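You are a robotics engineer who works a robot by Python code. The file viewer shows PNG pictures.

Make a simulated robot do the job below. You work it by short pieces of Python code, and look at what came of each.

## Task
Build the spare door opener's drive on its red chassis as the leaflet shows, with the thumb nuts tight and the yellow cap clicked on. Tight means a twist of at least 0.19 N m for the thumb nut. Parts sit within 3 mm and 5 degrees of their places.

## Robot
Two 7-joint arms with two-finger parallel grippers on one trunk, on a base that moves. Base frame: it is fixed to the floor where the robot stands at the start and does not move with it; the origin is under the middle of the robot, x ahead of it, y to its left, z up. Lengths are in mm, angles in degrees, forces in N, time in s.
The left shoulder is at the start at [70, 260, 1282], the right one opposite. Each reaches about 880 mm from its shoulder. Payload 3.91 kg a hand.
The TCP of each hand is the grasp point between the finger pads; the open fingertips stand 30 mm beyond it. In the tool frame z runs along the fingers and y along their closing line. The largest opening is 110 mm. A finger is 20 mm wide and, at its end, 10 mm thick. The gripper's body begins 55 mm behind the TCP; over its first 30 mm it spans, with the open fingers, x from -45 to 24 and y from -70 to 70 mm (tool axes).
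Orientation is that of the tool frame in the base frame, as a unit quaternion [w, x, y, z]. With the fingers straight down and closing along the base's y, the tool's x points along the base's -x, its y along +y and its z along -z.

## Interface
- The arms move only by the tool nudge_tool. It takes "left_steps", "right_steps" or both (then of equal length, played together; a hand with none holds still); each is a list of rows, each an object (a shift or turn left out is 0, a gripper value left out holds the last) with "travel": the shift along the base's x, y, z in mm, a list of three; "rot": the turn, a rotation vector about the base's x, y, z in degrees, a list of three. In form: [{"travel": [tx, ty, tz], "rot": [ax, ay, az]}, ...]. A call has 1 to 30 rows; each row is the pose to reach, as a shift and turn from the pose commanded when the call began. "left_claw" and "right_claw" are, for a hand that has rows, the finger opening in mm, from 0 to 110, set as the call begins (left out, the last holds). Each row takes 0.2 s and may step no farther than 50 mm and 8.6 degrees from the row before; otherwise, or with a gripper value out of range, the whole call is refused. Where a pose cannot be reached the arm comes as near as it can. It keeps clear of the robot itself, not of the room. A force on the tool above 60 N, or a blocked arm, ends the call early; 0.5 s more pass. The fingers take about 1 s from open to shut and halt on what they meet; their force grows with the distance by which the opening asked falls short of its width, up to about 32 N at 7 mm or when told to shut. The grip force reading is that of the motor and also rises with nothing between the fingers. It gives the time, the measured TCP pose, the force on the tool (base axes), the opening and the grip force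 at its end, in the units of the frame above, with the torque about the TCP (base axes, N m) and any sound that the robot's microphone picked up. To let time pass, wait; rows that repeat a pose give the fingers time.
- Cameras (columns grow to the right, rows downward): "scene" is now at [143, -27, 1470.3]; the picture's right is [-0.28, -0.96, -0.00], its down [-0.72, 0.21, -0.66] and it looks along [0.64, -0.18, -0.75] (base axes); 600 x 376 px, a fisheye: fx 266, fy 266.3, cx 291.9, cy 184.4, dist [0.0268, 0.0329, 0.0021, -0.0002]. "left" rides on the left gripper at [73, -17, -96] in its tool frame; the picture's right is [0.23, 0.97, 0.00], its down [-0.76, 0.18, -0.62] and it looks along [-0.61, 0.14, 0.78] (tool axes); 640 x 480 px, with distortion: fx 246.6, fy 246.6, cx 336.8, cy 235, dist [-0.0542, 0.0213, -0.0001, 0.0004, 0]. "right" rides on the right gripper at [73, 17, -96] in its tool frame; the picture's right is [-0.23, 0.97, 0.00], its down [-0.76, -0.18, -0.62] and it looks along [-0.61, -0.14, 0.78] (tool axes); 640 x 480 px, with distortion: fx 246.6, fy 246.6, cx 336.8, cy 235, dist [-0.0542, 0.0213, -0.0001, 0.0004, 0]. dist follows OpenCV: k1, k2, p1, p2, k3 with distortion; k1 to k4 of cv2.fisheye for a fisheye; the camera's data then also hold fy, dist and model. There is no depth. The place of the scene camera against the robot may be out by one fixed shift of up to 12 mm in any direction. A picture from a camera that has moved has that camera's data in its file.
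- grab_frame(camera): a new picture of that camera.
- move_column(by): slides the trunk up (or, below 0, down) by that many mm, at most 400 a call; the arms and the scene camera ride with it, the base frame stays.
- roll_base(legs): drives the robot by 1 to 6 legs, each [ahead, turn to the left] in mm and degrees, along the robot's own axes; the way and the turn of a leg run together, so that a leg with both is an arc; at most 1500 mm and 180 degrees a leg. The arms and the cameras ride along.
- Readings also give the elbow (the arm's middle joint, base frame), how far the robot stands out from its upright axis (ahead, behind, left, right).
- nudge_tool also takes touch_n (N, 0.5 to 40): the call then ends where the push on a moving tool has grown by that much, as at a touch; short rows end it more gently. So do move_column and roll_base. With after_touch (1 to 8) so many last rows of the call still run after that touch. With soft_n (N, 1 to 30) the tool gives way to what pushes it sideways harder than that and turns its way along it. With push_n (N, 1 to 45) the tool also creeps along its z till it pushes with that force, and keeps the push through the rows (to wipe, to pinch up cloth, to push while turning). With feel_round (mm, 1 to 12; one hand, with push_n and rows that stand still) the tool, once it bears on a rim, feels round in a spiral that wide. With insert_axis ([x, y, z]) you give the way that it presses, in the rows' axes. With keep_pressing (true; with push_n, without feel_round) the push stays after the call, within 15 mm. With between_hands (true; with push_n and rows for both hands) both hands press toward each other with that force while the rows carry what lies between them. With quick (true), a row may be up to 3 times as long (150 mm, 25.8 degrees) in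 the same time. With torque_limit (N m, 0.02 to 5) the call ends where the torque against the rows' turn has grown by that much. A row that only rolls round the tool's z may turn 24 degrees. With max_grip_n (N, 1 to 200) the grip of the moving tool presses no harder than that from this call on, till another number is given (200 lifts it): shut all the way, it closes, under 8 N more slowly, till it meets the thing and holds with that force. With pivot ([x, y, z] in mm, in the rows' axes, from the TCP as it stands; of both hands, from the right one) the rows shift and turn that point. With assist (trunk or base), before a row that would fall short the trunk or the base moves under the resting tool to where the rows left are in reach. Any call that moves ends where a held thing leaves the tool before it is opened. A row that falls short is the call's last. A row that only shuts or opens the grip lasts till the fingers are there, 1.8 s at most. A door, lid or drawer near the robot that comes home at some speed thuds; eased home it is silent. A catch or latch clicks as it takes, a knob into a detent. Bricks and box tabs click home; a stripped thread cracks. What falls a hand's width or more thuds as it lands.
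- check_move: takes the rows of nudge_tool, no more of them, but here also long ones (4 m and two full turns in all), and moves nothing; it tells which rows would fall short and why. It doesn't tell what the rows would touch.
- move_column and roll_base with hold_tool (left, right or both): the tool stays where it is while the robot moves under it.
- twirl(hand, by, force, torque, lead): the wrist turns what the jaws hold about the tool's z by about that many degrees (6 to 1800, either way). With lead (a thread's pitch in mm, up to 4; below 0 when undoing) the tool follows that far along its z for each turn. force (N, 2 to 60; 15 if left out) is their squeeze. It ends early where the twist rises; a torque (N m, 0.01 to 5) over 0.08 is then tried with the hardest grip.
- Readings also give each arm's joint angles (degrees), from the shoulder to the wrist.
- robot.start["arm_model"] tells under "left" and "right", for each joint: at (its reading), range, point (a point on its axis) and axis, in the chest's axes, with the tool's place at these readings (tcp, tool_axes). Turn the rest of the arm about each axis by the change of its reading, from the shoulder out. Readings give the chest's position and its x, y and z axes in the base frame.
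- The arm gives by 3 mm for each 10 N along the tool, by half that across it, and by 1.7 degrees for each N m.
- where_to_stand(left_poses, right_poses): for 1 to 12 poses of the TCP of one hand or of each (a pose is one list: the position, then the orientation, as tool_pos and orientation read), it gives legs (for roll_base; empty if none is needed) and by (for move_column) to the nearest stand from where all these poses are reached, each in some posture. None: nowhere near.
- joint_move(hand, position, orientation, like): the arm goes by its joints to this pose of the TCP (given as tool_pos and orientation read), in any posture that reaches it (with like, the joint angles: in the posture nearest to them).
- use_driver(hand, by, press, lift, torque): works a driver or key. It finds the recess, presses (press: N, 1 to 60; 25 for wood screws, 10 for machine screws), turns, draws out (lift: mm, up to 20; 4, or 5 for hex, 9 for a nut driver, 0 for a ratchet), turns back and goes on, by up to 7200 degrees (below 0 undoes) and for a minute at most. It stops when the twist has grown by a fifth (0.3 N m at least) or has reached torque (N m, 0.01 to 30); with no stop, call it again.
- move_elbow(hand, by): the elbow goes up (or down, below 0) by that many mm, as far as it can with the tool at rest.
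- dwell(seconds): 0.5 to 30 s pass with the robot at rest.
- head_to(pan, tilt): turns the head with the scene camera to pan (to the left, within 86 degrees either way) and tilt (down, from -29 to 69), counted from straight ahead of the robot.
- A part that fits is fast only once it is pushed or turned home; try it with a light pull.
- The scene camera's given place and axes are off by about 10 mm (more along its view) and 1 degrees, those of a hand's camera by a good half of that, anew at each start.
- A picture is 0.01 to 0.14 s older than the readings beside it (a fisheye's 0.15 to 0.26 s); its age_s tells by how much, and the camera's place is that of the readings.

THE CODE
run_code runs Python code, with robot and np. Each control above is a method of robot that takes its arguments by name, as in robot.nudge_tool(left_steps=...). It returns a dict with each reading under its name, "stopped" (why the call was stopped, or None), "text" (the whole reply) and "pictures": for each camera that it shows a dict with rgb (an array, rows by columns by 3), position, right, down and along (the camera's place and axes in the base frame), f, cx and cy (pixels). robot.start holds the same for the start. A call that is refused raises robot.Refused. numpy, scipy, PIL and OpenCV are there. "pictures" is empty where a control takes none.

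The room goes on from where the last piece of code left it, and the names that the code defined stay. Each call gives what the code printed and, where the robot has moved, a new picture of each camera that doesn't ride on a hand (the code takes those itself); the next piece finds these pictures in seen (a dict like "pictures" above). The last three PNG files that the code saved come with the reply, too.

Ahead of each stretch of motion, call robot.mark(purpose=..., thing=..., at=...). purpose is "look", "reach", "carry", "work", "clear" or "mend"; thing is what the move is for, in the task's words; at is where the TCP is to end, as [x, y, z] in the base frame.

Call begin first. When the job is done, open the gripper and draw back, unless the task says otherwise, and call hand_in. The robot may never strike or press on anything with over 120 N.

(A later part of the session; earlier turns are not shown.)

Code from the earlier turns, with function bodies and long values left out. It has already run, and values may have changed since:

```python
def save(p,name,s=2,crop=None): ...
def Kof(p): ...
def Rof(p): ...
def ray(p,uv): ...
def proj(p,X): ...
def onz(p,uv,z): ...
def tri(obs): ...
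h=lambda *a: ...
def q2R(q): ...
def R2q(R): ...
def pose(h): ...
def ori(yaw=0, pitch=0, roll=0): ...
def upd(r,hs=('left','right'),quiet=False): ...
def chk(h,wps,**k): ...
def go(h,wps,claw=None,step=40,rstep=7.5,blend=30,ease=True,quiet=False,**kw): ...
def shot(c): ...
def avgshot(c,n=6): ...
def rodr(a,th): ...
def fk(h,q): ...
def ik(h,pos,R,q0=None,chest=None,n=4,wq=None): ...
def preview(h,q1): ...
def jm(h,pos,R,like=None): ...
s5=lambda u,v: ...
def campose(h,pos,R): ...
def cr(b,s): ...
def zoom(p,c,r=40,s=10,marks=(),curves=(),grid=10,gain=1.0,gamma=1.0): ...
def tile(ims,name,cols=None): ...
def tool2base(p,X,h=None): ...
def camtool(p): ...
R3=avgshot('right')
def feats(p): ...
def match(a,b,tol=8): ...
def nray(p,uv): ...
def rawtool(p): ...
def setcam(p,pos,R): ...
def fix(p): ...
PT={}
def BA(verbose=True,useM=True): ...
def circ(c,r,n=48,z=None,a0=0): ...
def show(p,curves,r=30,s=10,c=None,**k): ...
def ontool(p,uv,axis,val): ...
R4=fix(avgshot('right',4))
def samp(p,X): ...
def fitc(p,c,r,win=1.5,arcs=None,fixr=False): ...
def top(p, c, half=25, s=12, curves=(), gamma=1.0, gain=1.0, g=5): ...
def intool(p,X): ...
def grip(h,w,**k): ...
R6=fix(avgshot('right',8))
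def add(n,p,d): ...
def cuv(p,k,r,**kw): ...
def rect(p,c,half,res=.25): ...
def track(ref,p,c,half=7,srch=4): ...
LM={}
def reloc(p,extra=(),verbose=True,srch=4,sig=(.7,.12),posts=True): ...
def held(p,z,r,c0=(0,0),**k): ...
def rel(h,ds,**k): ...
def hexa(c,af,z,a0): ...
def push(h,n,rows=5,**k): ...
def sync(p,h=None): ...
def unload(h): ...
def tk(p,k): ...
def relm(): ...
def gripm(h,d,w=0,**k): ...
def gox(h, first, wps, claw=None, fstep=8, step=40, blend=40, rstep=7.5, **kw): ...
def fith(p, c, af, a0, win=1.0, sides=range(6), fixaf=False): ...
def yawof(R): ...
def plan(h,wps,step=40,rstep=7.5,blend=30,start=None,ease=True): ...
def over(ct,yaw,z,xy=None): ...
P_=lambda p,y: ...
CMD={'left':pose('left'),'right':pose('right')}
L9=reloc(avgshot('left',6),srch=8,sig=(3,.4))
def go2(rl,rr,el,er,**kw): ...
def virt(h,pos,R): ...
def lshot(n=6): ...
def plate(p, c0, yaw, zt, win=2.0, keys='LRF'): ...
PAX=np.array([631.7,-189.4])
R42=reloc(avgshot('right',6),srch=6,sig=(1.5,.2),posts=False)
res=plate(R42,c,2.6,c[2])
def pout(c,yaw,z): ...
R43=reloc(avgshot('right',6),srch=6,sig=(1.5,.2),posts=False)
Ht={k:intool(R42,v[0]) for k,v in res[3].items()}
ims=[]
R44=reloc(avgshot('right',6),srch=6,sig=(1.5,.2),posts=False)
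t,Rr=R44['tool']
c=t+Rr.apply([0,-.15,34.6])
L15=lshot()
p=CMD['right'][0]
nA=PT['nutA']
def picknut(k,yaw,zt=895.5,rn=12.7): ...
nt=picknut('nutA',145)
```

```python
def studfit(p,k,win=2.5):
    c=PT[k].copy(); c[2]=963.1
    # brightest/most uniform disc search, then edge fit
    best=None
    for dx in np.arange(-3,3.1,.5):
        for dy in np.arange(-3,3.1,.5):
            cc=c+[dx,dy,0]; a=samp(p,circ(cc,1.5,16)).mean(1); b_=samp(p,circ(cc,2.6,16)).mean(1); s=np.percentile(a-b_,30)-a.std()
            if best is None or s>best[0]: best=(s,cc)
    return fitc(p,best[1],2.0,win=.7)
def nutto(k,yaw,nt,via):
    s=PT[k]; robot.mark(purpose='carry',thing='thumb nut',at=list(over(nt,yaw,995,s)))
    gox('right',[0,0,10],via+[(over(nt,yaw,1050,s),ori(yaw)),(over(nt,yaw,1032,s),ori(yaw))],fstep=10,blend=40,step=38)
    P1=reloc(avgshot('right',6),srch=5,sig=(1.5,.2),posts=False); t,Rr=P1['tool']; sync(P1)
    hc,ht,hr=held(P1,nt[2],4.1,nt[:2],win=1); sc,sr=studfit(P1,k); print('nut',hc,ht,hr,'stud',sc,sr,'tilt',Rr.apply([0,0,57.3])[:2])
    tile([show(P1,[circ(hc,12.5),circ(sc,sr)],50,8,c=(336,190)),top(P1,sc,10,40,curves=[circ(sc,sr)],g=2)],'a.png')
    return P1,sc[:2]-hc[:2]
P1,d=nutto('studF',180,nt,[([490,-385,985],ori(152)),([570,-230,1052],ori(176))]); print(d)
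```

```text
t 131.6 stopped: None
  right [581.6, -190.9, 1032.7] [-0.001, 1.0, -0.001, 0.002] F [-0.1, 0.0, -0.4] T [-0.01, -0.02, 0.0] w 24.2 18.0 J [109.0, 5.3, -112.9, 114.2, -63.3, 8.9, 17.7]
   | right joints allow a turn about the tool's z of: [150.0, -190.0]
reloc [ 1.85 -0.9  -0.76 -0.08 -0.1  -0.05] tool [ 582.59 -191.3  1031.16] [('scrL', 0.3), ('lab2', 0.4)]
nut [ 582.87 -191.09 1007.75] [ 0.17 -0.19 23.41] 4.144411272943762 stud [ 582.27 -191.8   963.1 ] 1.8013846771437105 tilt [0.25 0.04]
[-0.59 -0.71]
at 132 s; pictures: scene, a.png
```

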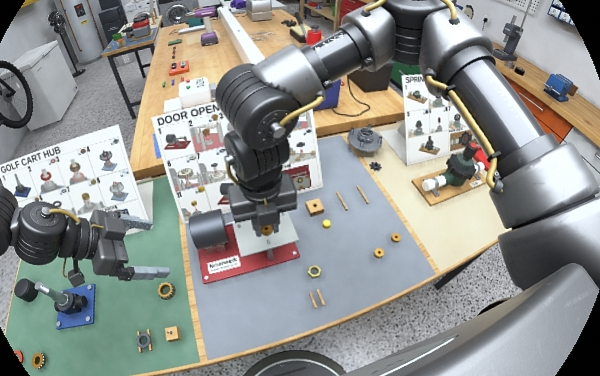

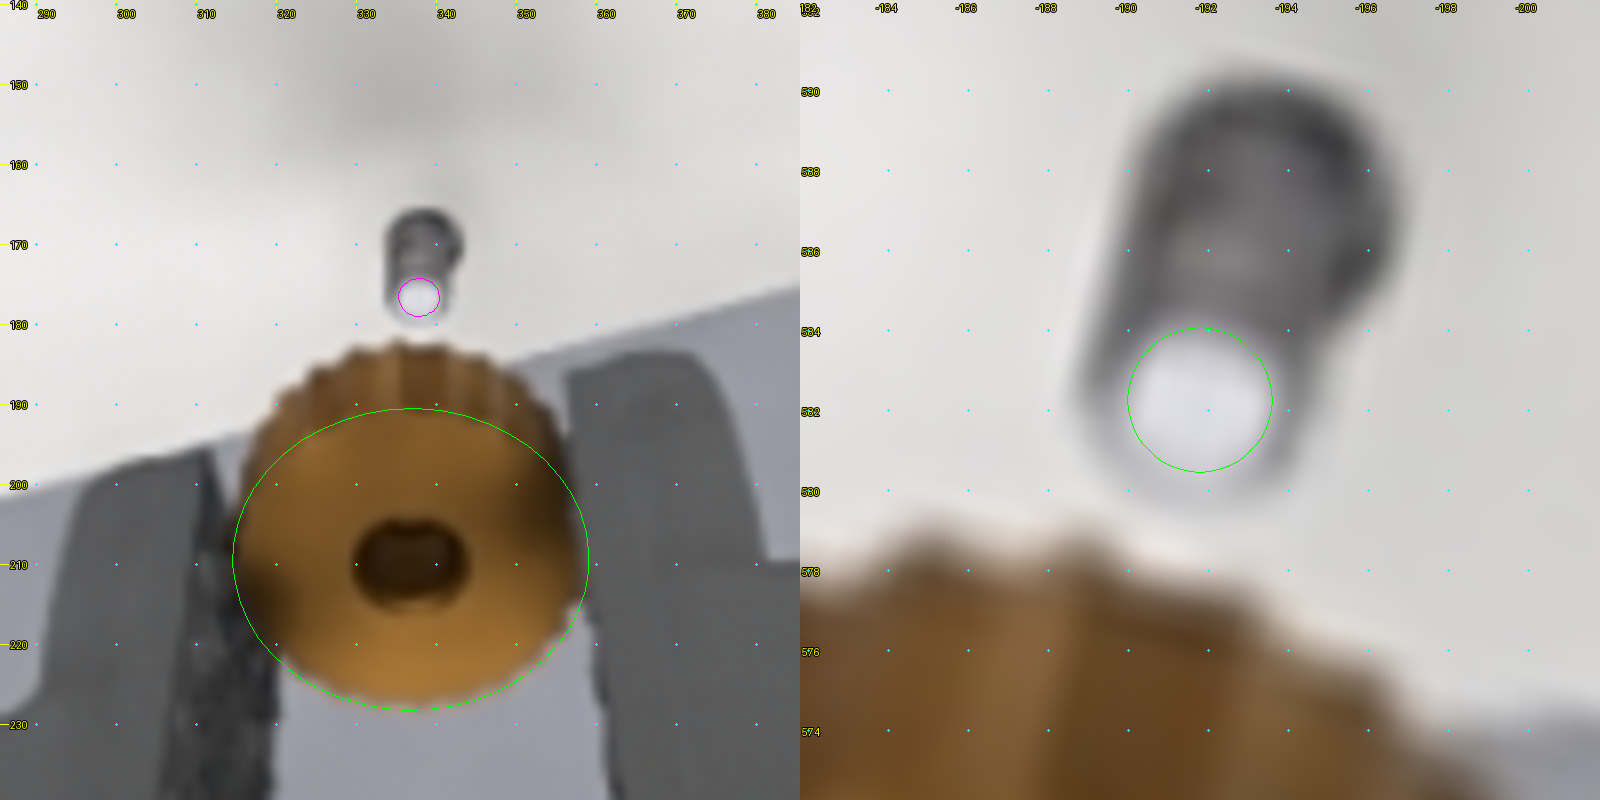

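```python
def visible(p,X):
    u=proj(p,X)
    if not(15<u[0]<625 and 12<u[1]<322-(u[0]-140)*.145): return False
    q=ontool(p,[u],0,9.5); w=p['w'][p['cam']]/2
    return not(q[2]<48 and abs(q[1])<w+19 and (ontool(p,[u],2,48)[0]<16)) and not (np.hypot(*ontool(p,[u],2,36)[:2])<17)
def reloc2(p,ref=None,verbose=True):
    reloc(p,srch=5,sig=(1.5,.15),posts=False,verbose=False); ex=[]
    for k in('studF','studL','studR'):
        if visible(p,PT[k]):
            c,r=studfit(p,k)
            if 1.5<r<2.3: ex.append((k,np.r_[PT[k][:2],963.1],proj(p,c)))
    return reloc(p,extra=ex,srch=5,sig=(1.5,.15),posts=False,verbose=verbose)
def setnut(P1,k,nt):
    reloc2(P1); sync(P1); t,Rr=P1['tool']; sc,_=studfit(P1,k); c=t+Rr.apply(nt); d=sc-c; print('stud',sc,'d',d)
    rel('right',[[d[0],d[1],d[2]+12+3.5]],step=12,quiet=True)
    P2=reloc2(avgshot('right',4)); t,Rr=P2['tool']; d=sc-(t+Rr.apply(nt)); print('d',d); assert np.abs(d[:2]).max()<3
    rel('right',[[d[0]*.8,d[1]*.8,-1.5],[d[0]*.8,d[1]*.8,d[2]+12-13]],step=2.5,blend=.3,ease=False,touch_n=4)
    P3=reloc2(avgshot('right',4)); t,Rr=P3['tool']; print('nut top',t+Rr.apply(nt),held(P3,nt[2],4.1,nt[:2],win=1)[1])
    return P3
P3=setnut(P1,'studF',nt)
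L16=lshot(); tile([zoom(P3,(336,200),45,10,gamma=.8),zoom(L16,(275,192),22,20)],'a.png'); save(P3,'b.png',2,(0,0,640,400))
```

```text
reloc [ 1.89 -0.61 -0.07 -0.18 -0.06 -0.11] tool [ 582.63 -191.01 1031.85] [('studL', 0.5), ('studR', 0.3), ('scrL', 0.4), ('lab2', 0.4)]
stud [ 581.96 -191.56  963.1 ] d [ -0.94  -0.73 -45.33]
reloc [ 1.65 -0.29  0.97 -0.2  -0.03 -0.08] tool [ 581.11 -191.79 1001.38] [('studL', 0.8), ('studR', 0.2), ('scrL', 0.5), ('lab2', 0.5)]
d [  0.61   0.04 -14.87]
t 134.8 stopped: stopped in row 6 (right hand): the force on the tool changed by as much as was asked; the commanded pose now lies on the row's line, as far along as the tool got
  right [579.0, -190.5, 992.2] [-0.001, 1.0, -0.002, 0.002] F [0.6, 0.5, 0.8] T [0.0, 0.0, -0.01] w 24.2 18.3 J [104.9, 4.2, -116.2, 112.8, -61.4, 4.3, 16.9]
   | right joints allow a turn about the tool's z of: [160.0, -190.0]
   | stopped in row 6 (right hand): the force on the tool changed by as much as was asked; the commanded pose now lies on the row's line, as far along as the tool got
reloc [ 1.94 -0.67 -0.04 -0.24 -0.02 -0.09] tool [ 581.08 -191.48  991.89] [('studL', 0.6), ('studR', 0.2), ('scrL', 0.4), ('lab2', 0.5)]
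nut top [ 581.33 -191.31  968.48] [-0.04 -0.18 23.41]
at 135 s; pictures: scene, a.png, b.png
```

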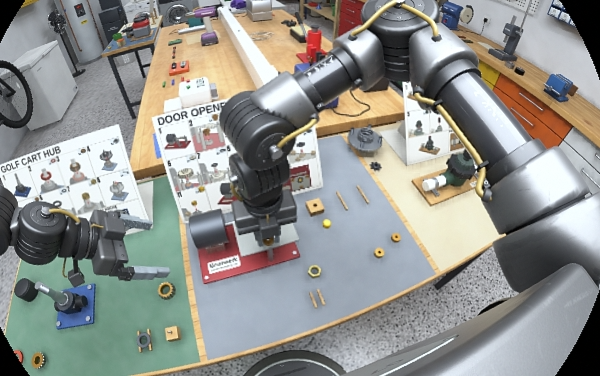

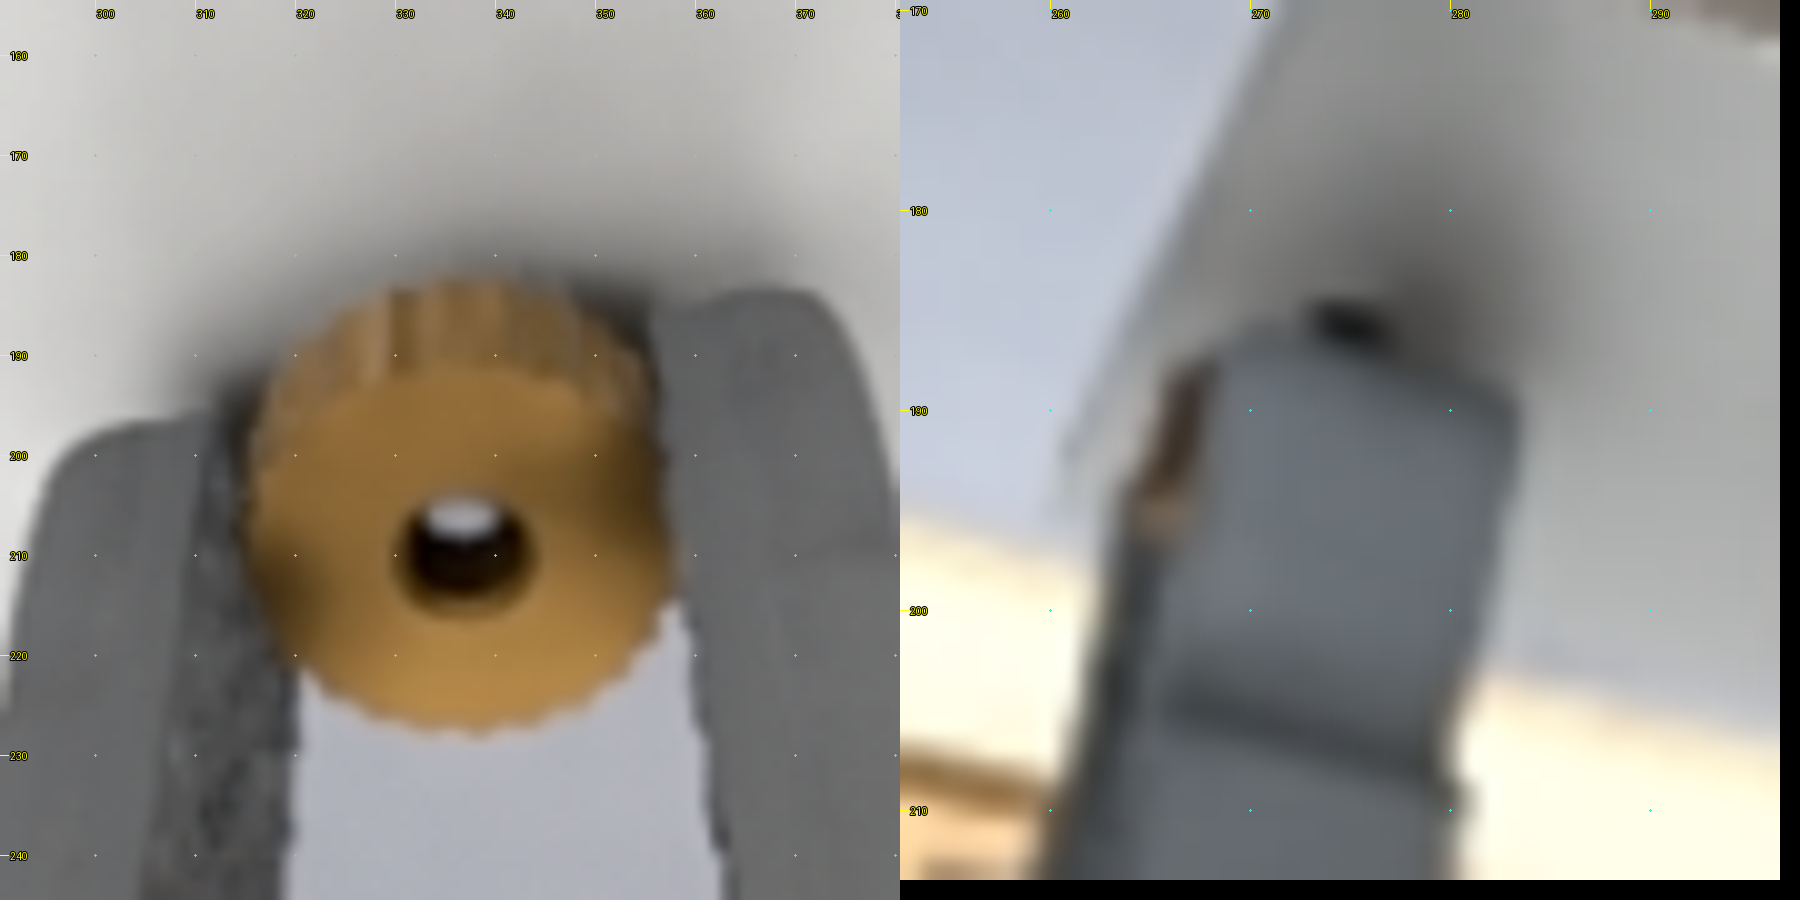

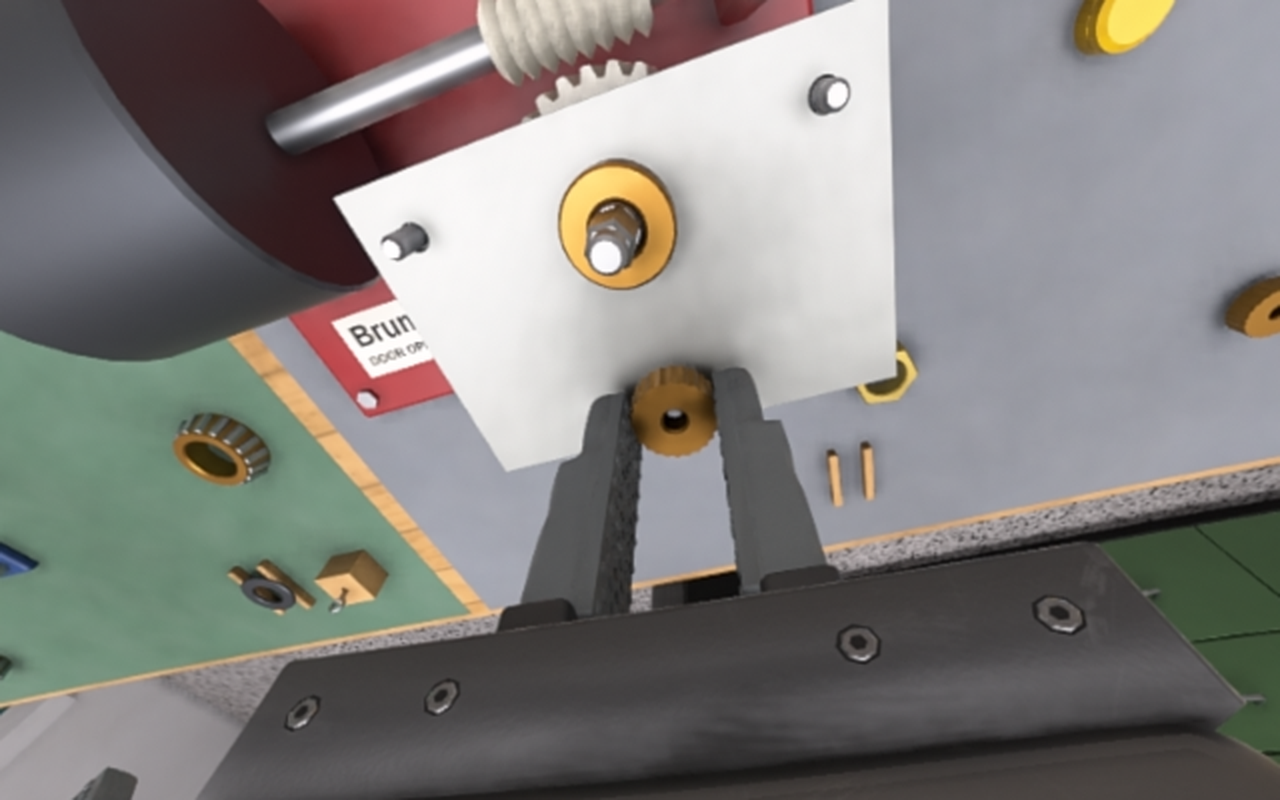

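```python
robot.mark(purpose='work',thing='thumb nut',at=[581.7,-191.8,986])
def twirl(by,torque=.3,lead=1.0,force=15):
    r=upd(robot.twirl(hand='right',by=by,force=force,torque=torque,lead=lead),('right',)); CMD['right']=pose('right'); return r
def nutlook(k,name='a.png'):
    P=reloc2(avgshot('right',6)); sync(P); L_=lshot(); s=PT[k]
    cv=[circ(s,12.5,z=962.8),circ(s,12.5,z=950.8),circ(s,2,z=963.1)]
    tile([show(P,cv,40,10,gamma=.8),show(L_,cv,20,20)],name); print('yaw',yawof(P['tool'][1])%360); return P
twirl(720)
P4=nutlook('studF')
```

```text
t 166.2 stopped: None
  right [582.9, -192.2, 989.9] [0.002, 1.0, -0.004, 0.0] F [-1.3, -1.1, -0.1] T [-0.04, 0.0, -0.02] w 37.6 0.0 J [91.9, 7.7, -98.7, 110.1, -81.6, -1.2, 13.1]
   | fingers rolled: 720.0
   | strokes: 6
reloc [ 1.39  1.3   0.76 -0.18 -0.06 -0.15] tool [ 583.25 -191.21  989.85] [('studL', 0.5), ('studR', 0.3), ('scrL', 0.4), ('lab2', 0.6)]
yaw 179.37634188276223
at 166 s; pictures: scene, a.png
```

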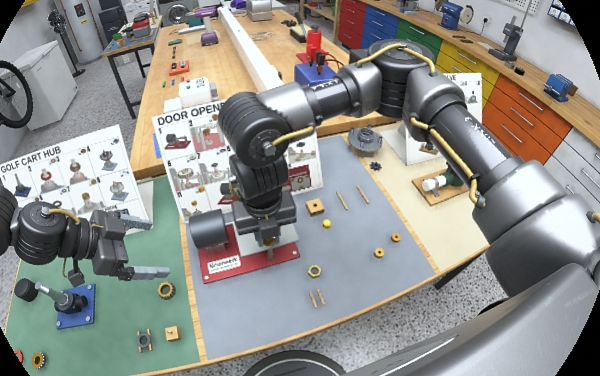

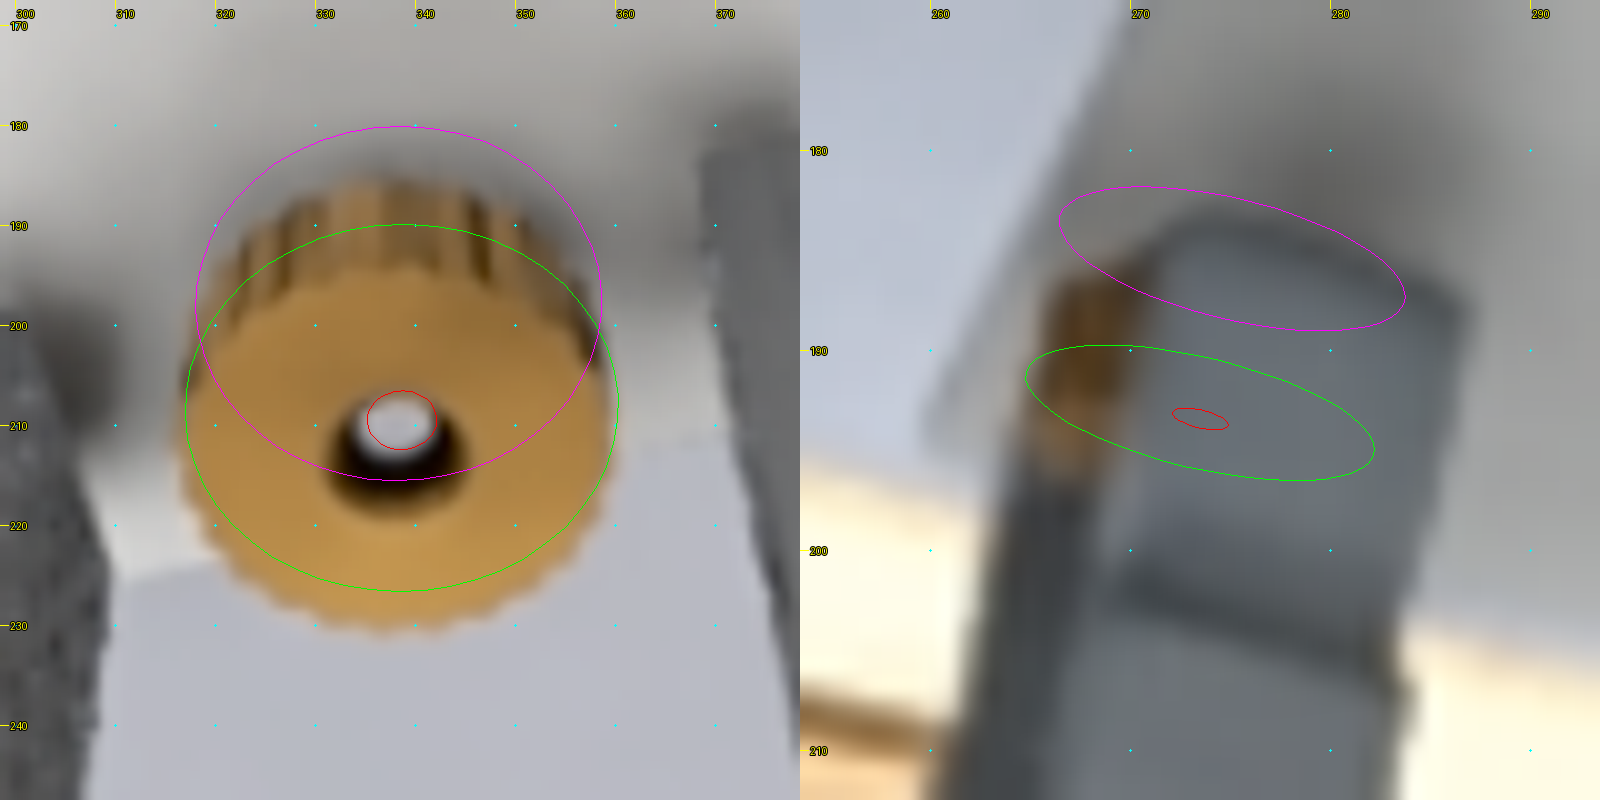

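```python
twirl(1800)
P4=nutlook('studF')
```

```text
t 209.6 stopped: the twist at the wrist rose to the torque asked for
  right [581.9, -191.1, 986.8] [-0.002, 0.729, 0.685, 0.007] F [-1.4, -0.5, -0.8] T [0.0, -0.01, 0.0] w 37.3 0.1 J [94.5, 7.7, -103.0, 111.2, -76.2, -0.7, -73.1]
   | fingers rolled: 744.0
   | strokes: 8
   | stopped: the twist at the wrist rose to the torque asked for
reloc [ 0.37  1.68  0.18  0.04 -0.   -0.11] tool [ 582.1  -190.18  987.1 ] [('studL', 0.2), ('studR', 0.3)]
yaw 266.2917658675457
at 210 s; pictures: scene, a.png
```

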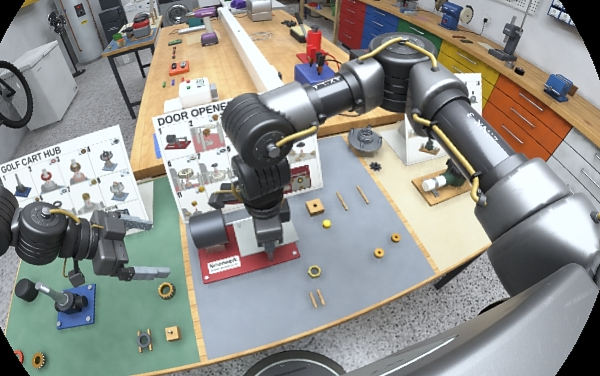

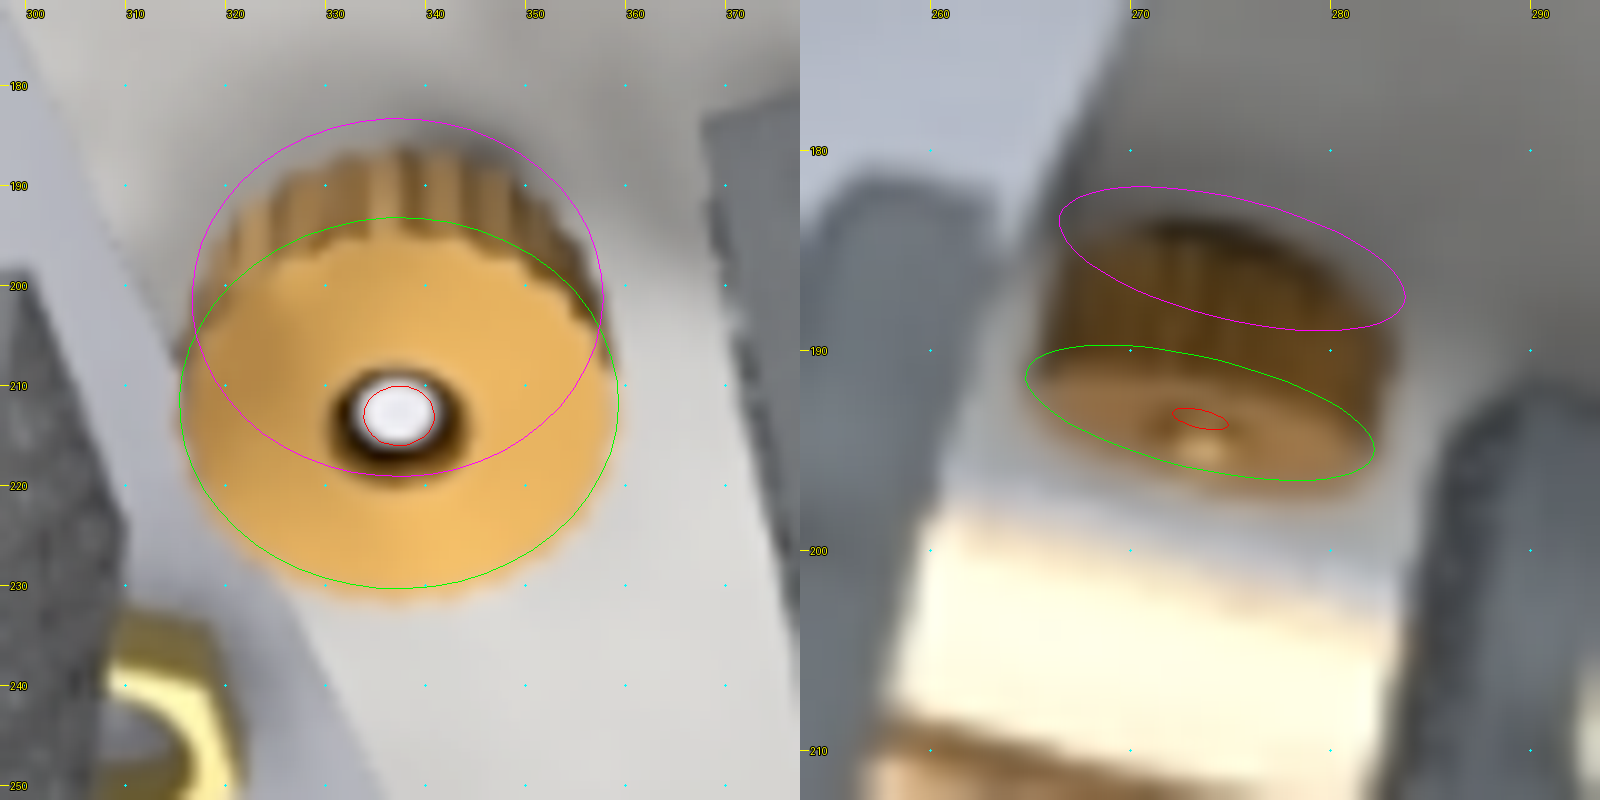

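```python
reloc2(R44)
cs=pout(PAX,2.6,951)[[0,10,20,30]]
ims=[]
for p in (R44,P3,P4):
    for c in cs: ims.append(zoom(p,proj(p,c),12,14,marks=[proj(p,c)],grid=5))
tile(ims,'a.png',4)
n=PT['nutA']
tile([show(L9,[circ(n,12.3),circ(n,12.3,z=862),circ(n,12.3,z=860.2)],22,16,gamma=.7),show(R4,[circ(PT['nutC'],12.3),circ(PT['nutC'],12.3,z=862),circ(PT['nutC'],12.3,z=860.2)],35,10,gamma=.7,c=(118,204))],'b.png')
```

```text
reloc [ 1.11 -2.15  0.77 -0.1   0.05 -0.02] tool [ 631.25 -189.98  985.68] [('studF', 0.1), ('studR', 0.1), ('scrB', 0.1), ('corR', 0.3)]
at 210 s; pictures: a.png, b.png
```

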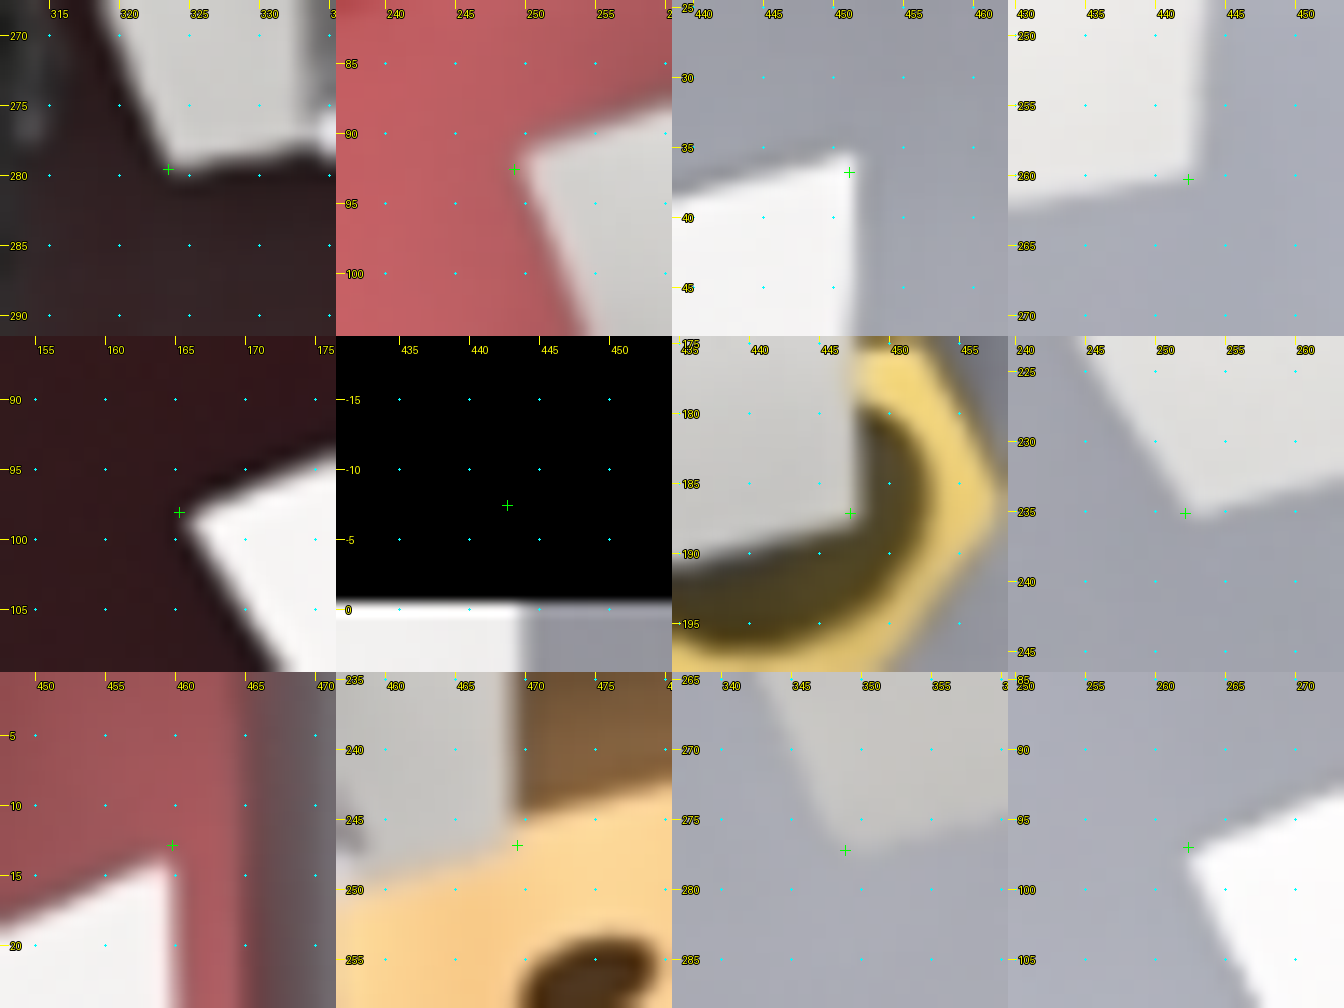

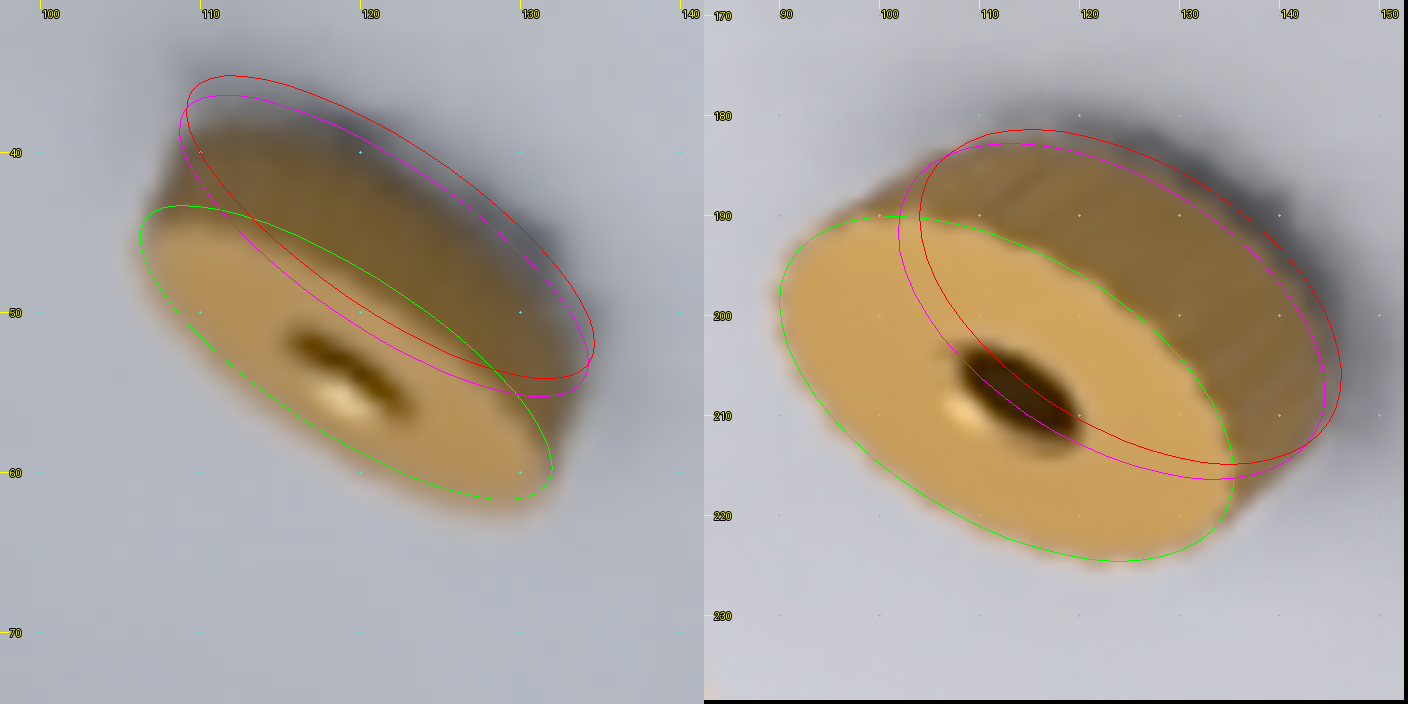

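```python
m,res=tri([(R6,(449,230)),(P3,(139.5,67))]); print('motor face',m,res)
a=np.radians(2.6); ex=np.array([np.cos(a),np.sin(a),0]); ey=np.array([-np.sin(a),np.cos(a),0]); print('face from stud L',(m-PT['studL'])@ey,(m-PT['studL'])@ex)
th=np.linspace(0,2*np.pi,60); mc=m+45*(np.cos(th)[:,None]*ex+np.sin(th)[:,None]*np.array([0,0,1.]))
tile([show(P3,[mc],110,4,c=(110,110)),show(R6,[mc],88,5)],'c.png')
p,Rr=CMD['right']; nB=PT['nutB']
for k in('nutB','nutC'): PT[k]=onz(R3,proj(R3,PT[k]),873)
robot.mark(purpose='reach',thing='thumb nut',at=[nB[0],nB[1],896])
gox('right',[0,0,22],[([p[0]-5,p[1]-10,1045],ori(258)),([nB[0],nB[1]+15,985],ori(185)),([nB[0],nB[1],922],ori(180))],fstep=11,blend=30,step=38,rstep=8.4)
nt=picknut('nutB',180,zt=896)
```

```text
motor face [ 671.25 -102.17  926.48] [array([-0.5, -0.2]), array([-0.8,  0.1])]
face from stud L 33.096315352617154 31.21522789142974
t 213.4 stopped: None
  right [516.0, -458.1, 923.2] [0.0, 1.0, 0.0, -0.002] F [-0.5, 0.2, 0.6] T [-0.02, -0.01, 0.0] w 37.3 0.0 J [93.6, 49.0, -121.4, 131.8, -66.4, -16.6, -11.1]
   | right joints allow a turn about the tool's z of: [180.0, -160.0]
reloc [0. 0. 0. 0. 0. 0.] tool [ 515.11 -458.    923.33] []
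nut [ 512.97 -455.25  873.  ] 3.889574564307448
reloc [0. 0. 0. 0. 0. 0.] tool [ 512.23 -453.53  894.32] []
[ 2.42  1.31 21.34]
t 215.5 stopped: None
  right [515.3, -455.6, 894.0] [0.002, 1.0, 0.001, 0.002] F [0.4, -0.3, 2.3] T [-0.03, 0.0, -0.03] w 24.3 14.9 J [88.9, 48.3, -121.7, 128.8, -64.1, -20.6, -13.7]
   | right joints allow a turn about the tool's z of: [180.0, -160.0]
reloc [0. 0. 0. 0. 0. 0.] tool [ 514.36 -456.31  893.69] []
[-0.21  0.11 20.69] 3.328088675580637 [-0.84 -0.06 20.69] 12.133837825572776
at 216 s; pictures: scene, c.png, b.png
```

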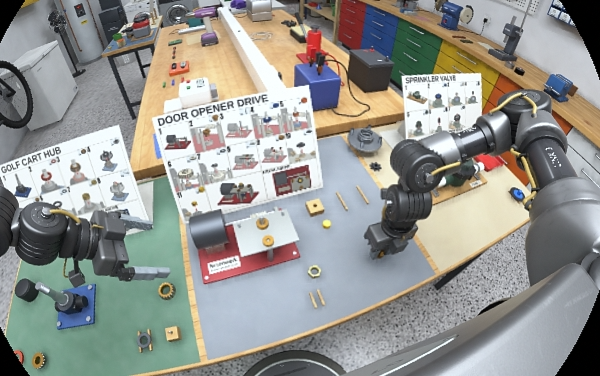

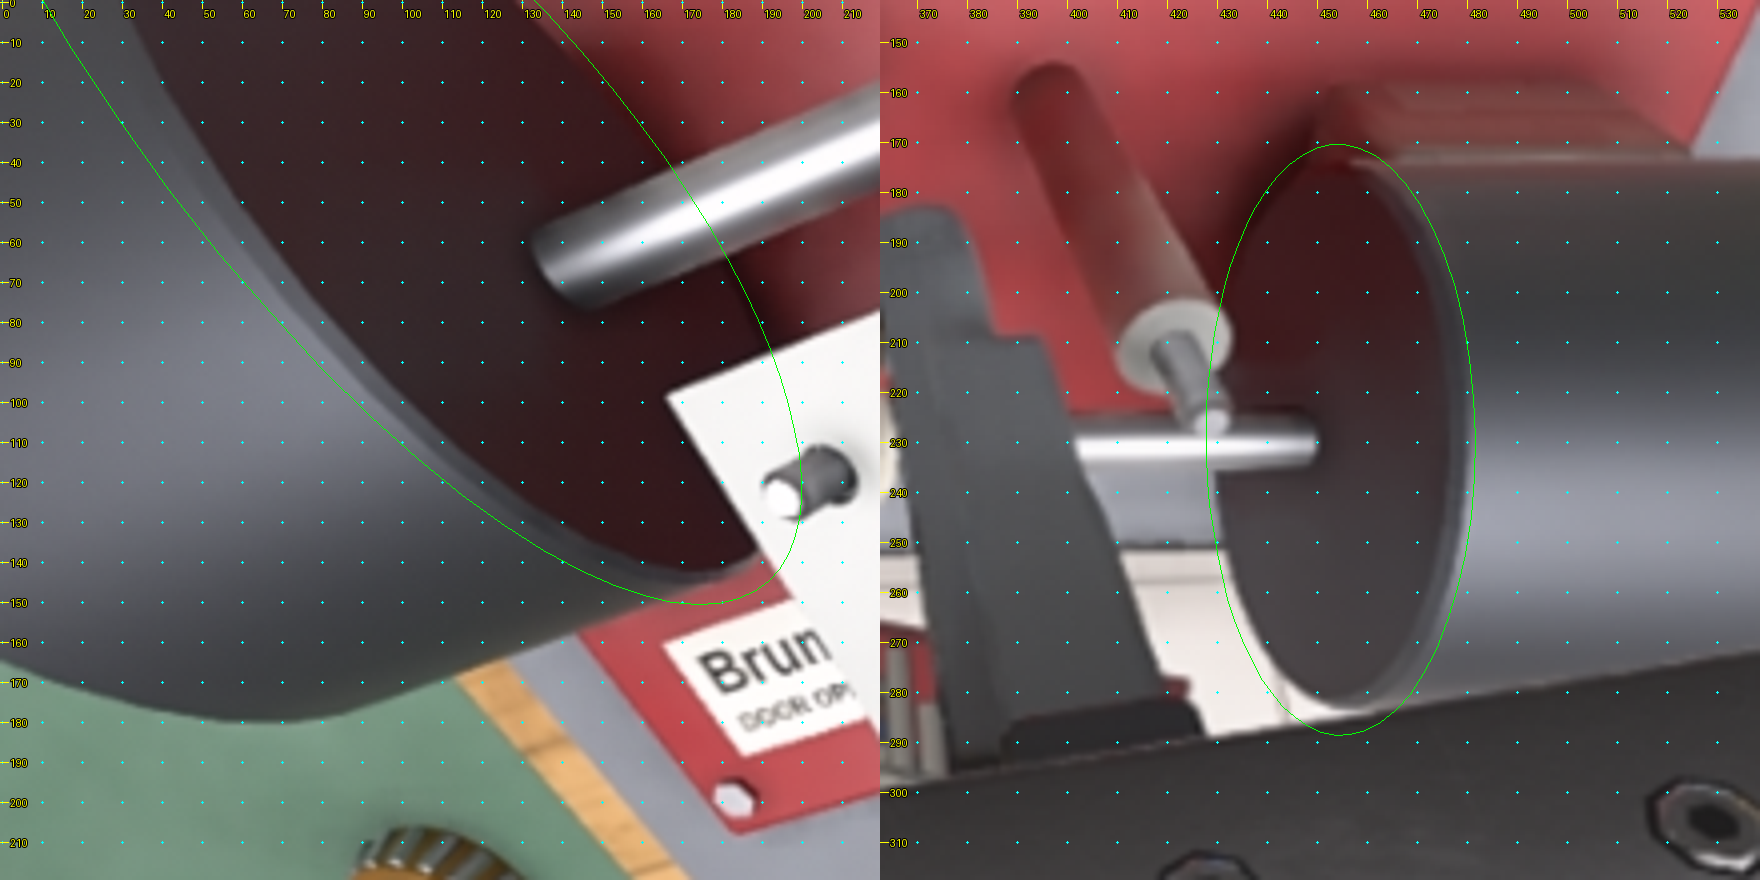

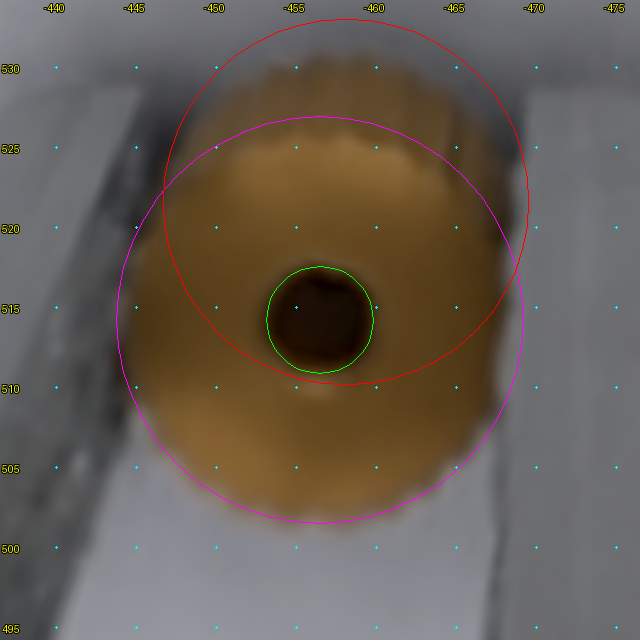

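```python
nt=np.array([-.8,-.05,20.7])
P1,d=nutto('studL',180,nt,[([530,-440,985],ori(180)),([622,-200,1055],ori(180))]); print(d, held(P1,nt[2],12.2,nt[:2],win=1))
```

```text
t 219.0 stopped: None
  right [642.1, -135.9, 1033.0] [-0.001, 1.0, 0.001, 0.003] F [-0.9, 0.3, -0.1] T [0.02, -0.02, -0.01] w 23.9 18.9 J [105.7, -2.1, -111.0, 93.1, -67.4, 14.1, 5.6]
   | right joints allow a turn about the tool's z of: [170.0, -190.0]
reloc [ 1.11 -0.36 -0.81 -0.04 -0.07 -0.03] tool [ 642.3  -136.03 1031.97] [('scrL', 0.1)]
nut [ 641.48 -135.98 1011.26] [-0.93 -0.   20.7 ] 3.9806869809015213 stud [ 641.5  -136.88  963.1 ] 1.920288435528621 tilt [0.31 0.12]
[ 0.03 -0.9 ] (array([ 641.59, -135.92, 1011.26]), array([-0.82, -0.07, 20.7 ]), np.float64(12.064248221111985))
at 219 s; pictures: scene, a.png
```

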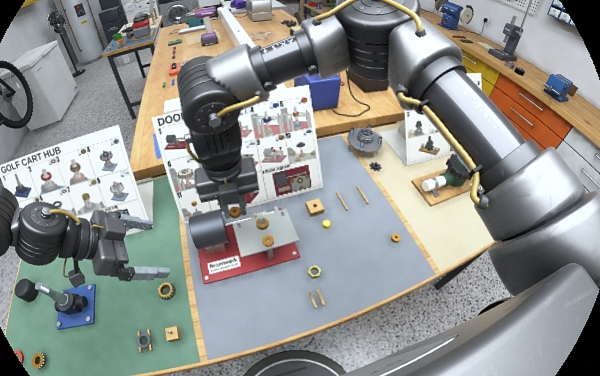

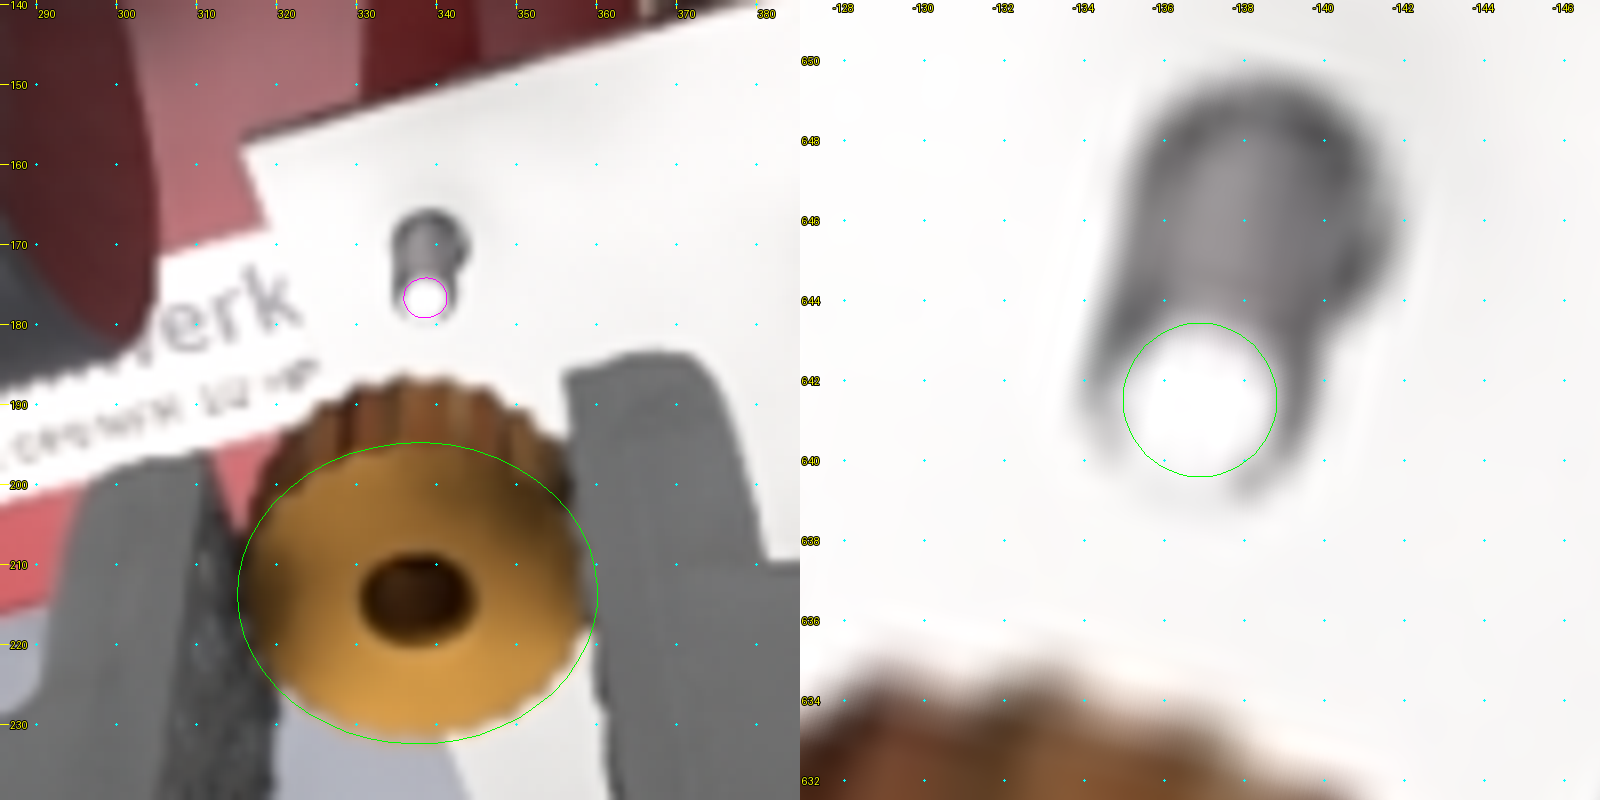

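```python
nt=np.array([-1.3,-.15,21.5])
P3=setnut(P1,'studL',nt)
tile([zoom(P3,(336,200),45,10,gamma=.8)],'a.png')
```

```text
reloc [ 1.15 -0.78 -0.49 -0.02 -0.07 -0.07] tool [ 642.34 -136.45 1032.28] [('studF', 0.1), ('studR', 0.1), ('scrL', 0.2)]
stud [ 641.39 -137.24  963.1 ] d [  0.24  -0.99 -47.67]
reloc [ 1.67 -0.68 -0.18 -0.06 -0.09 -0.1 ] tool [ 643.33 -138.58  999.82] [('studF', 0.2), ('studR', 0.2), ('scrL', 0.1)]
d [ -0.78   1.14 -15.21]
t 221.6 stopped: stopped in row 4 (right hand): the force on the tool changed by as much as was asked; the commanded pose now lies on the row's line, as far along as the tool got
  right [641.2, -136.6, 997.3] [-0.001, 1.0, 0.002, 0.003] F [0.3, 0.0, 0.5] T [0.0, 0.03, 0.0] w 23.9 19.3 J [101.7, -2.7, -113.0, 91.7, -65.9, 10.7, 4.7]
   | right joints allow a turn about the tool's z of: [170.0, -190.0]
   | stopped in row 4 (right hand): the force on the tool changed by as much as was asked; the commanded pose now lies on the row's line, as far along as the tool got
reloc [ 1.38 -0.77 -1.03 -0.06 -0.1  -0.1 ] tool [ 642.52 -137.03  996.49] [('studF', 0.1), ('studR', 0.1), ('scrL', 0.2)]
nut top [ 641.39 -136.83  974.98] [-1.47 -0.1  21.5 ]
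at 222 s; pictures: scene, a.png
```

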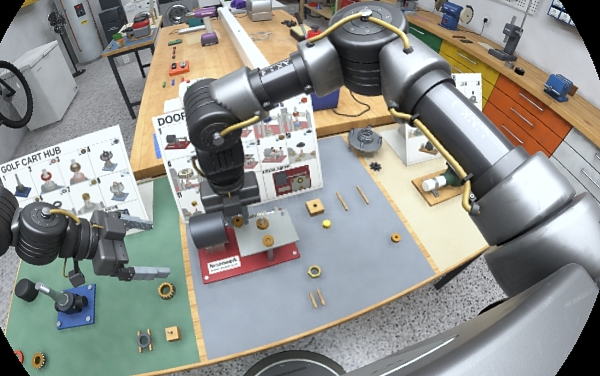

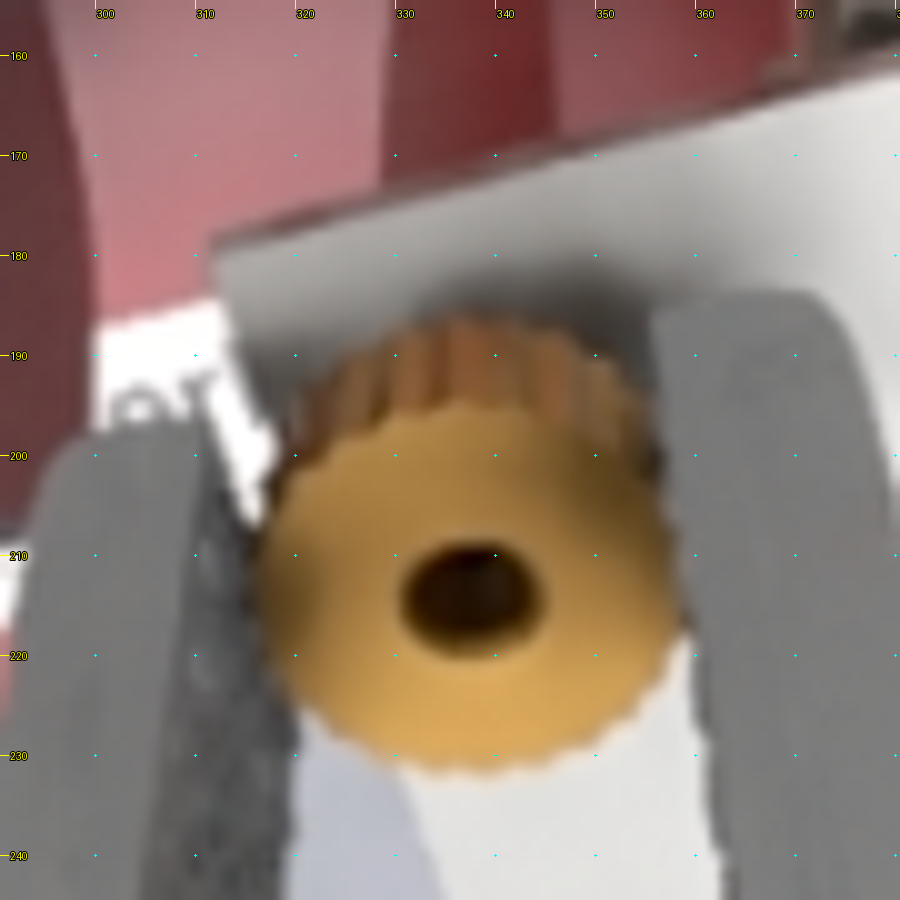

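```python
robot.mark(purpose='work',thing='thumb nut',at=[642,-137,989.5])
push('right',5,2,feel_round=2)
P3=reloc2(avgshot('right',4)); t,Rr=P3['tool']; print('nut top',t+Rr.apply([-.8,-.05,20.6]),held(P3,20.6,4.1,[-.8,0],win=1)[1])
tile([zoom(P3,(336,200),45,10,gamma=.8)],'a.png')
```

```text
t 226.8 stopped: stopped in row 2 (right hand): it sank and bears again, or is held from two sides; the commanded pose is now the measured one
  right [641.1, -136.7, 989.7] [-0.002, 1.0, -0.006, 0.003] F [-0.2, 1.9, -1.6] T [0.03, -0.03, 0.03] w 24.0 18.1 J [100.8, -2.5, -113.0, 91.7, -65.9, 9.8, 5.3]
   | right joints allow a turn about the tool's z of: [170.0, -190.0]
   | the right tool went since the first touch: [-0.4, -0.1, -0.1]
   | stopped in row 2 (right hand): it sank and bears again, or is held from two sides; the commanded pose is now the measured one
reloc [ 1.15 -0.83 -0.7  -0.02 -0.05 -0.04] tool [ 641.89 -137.49  989.98] [('studF', 0.1), ('studR', 0.1), ('scrL', 0.0)]
nut top [ 641.22 -137.31  969.37] [-0.64  0.01 20.6 ]
at 227 s; pictures: scene, a.png
```

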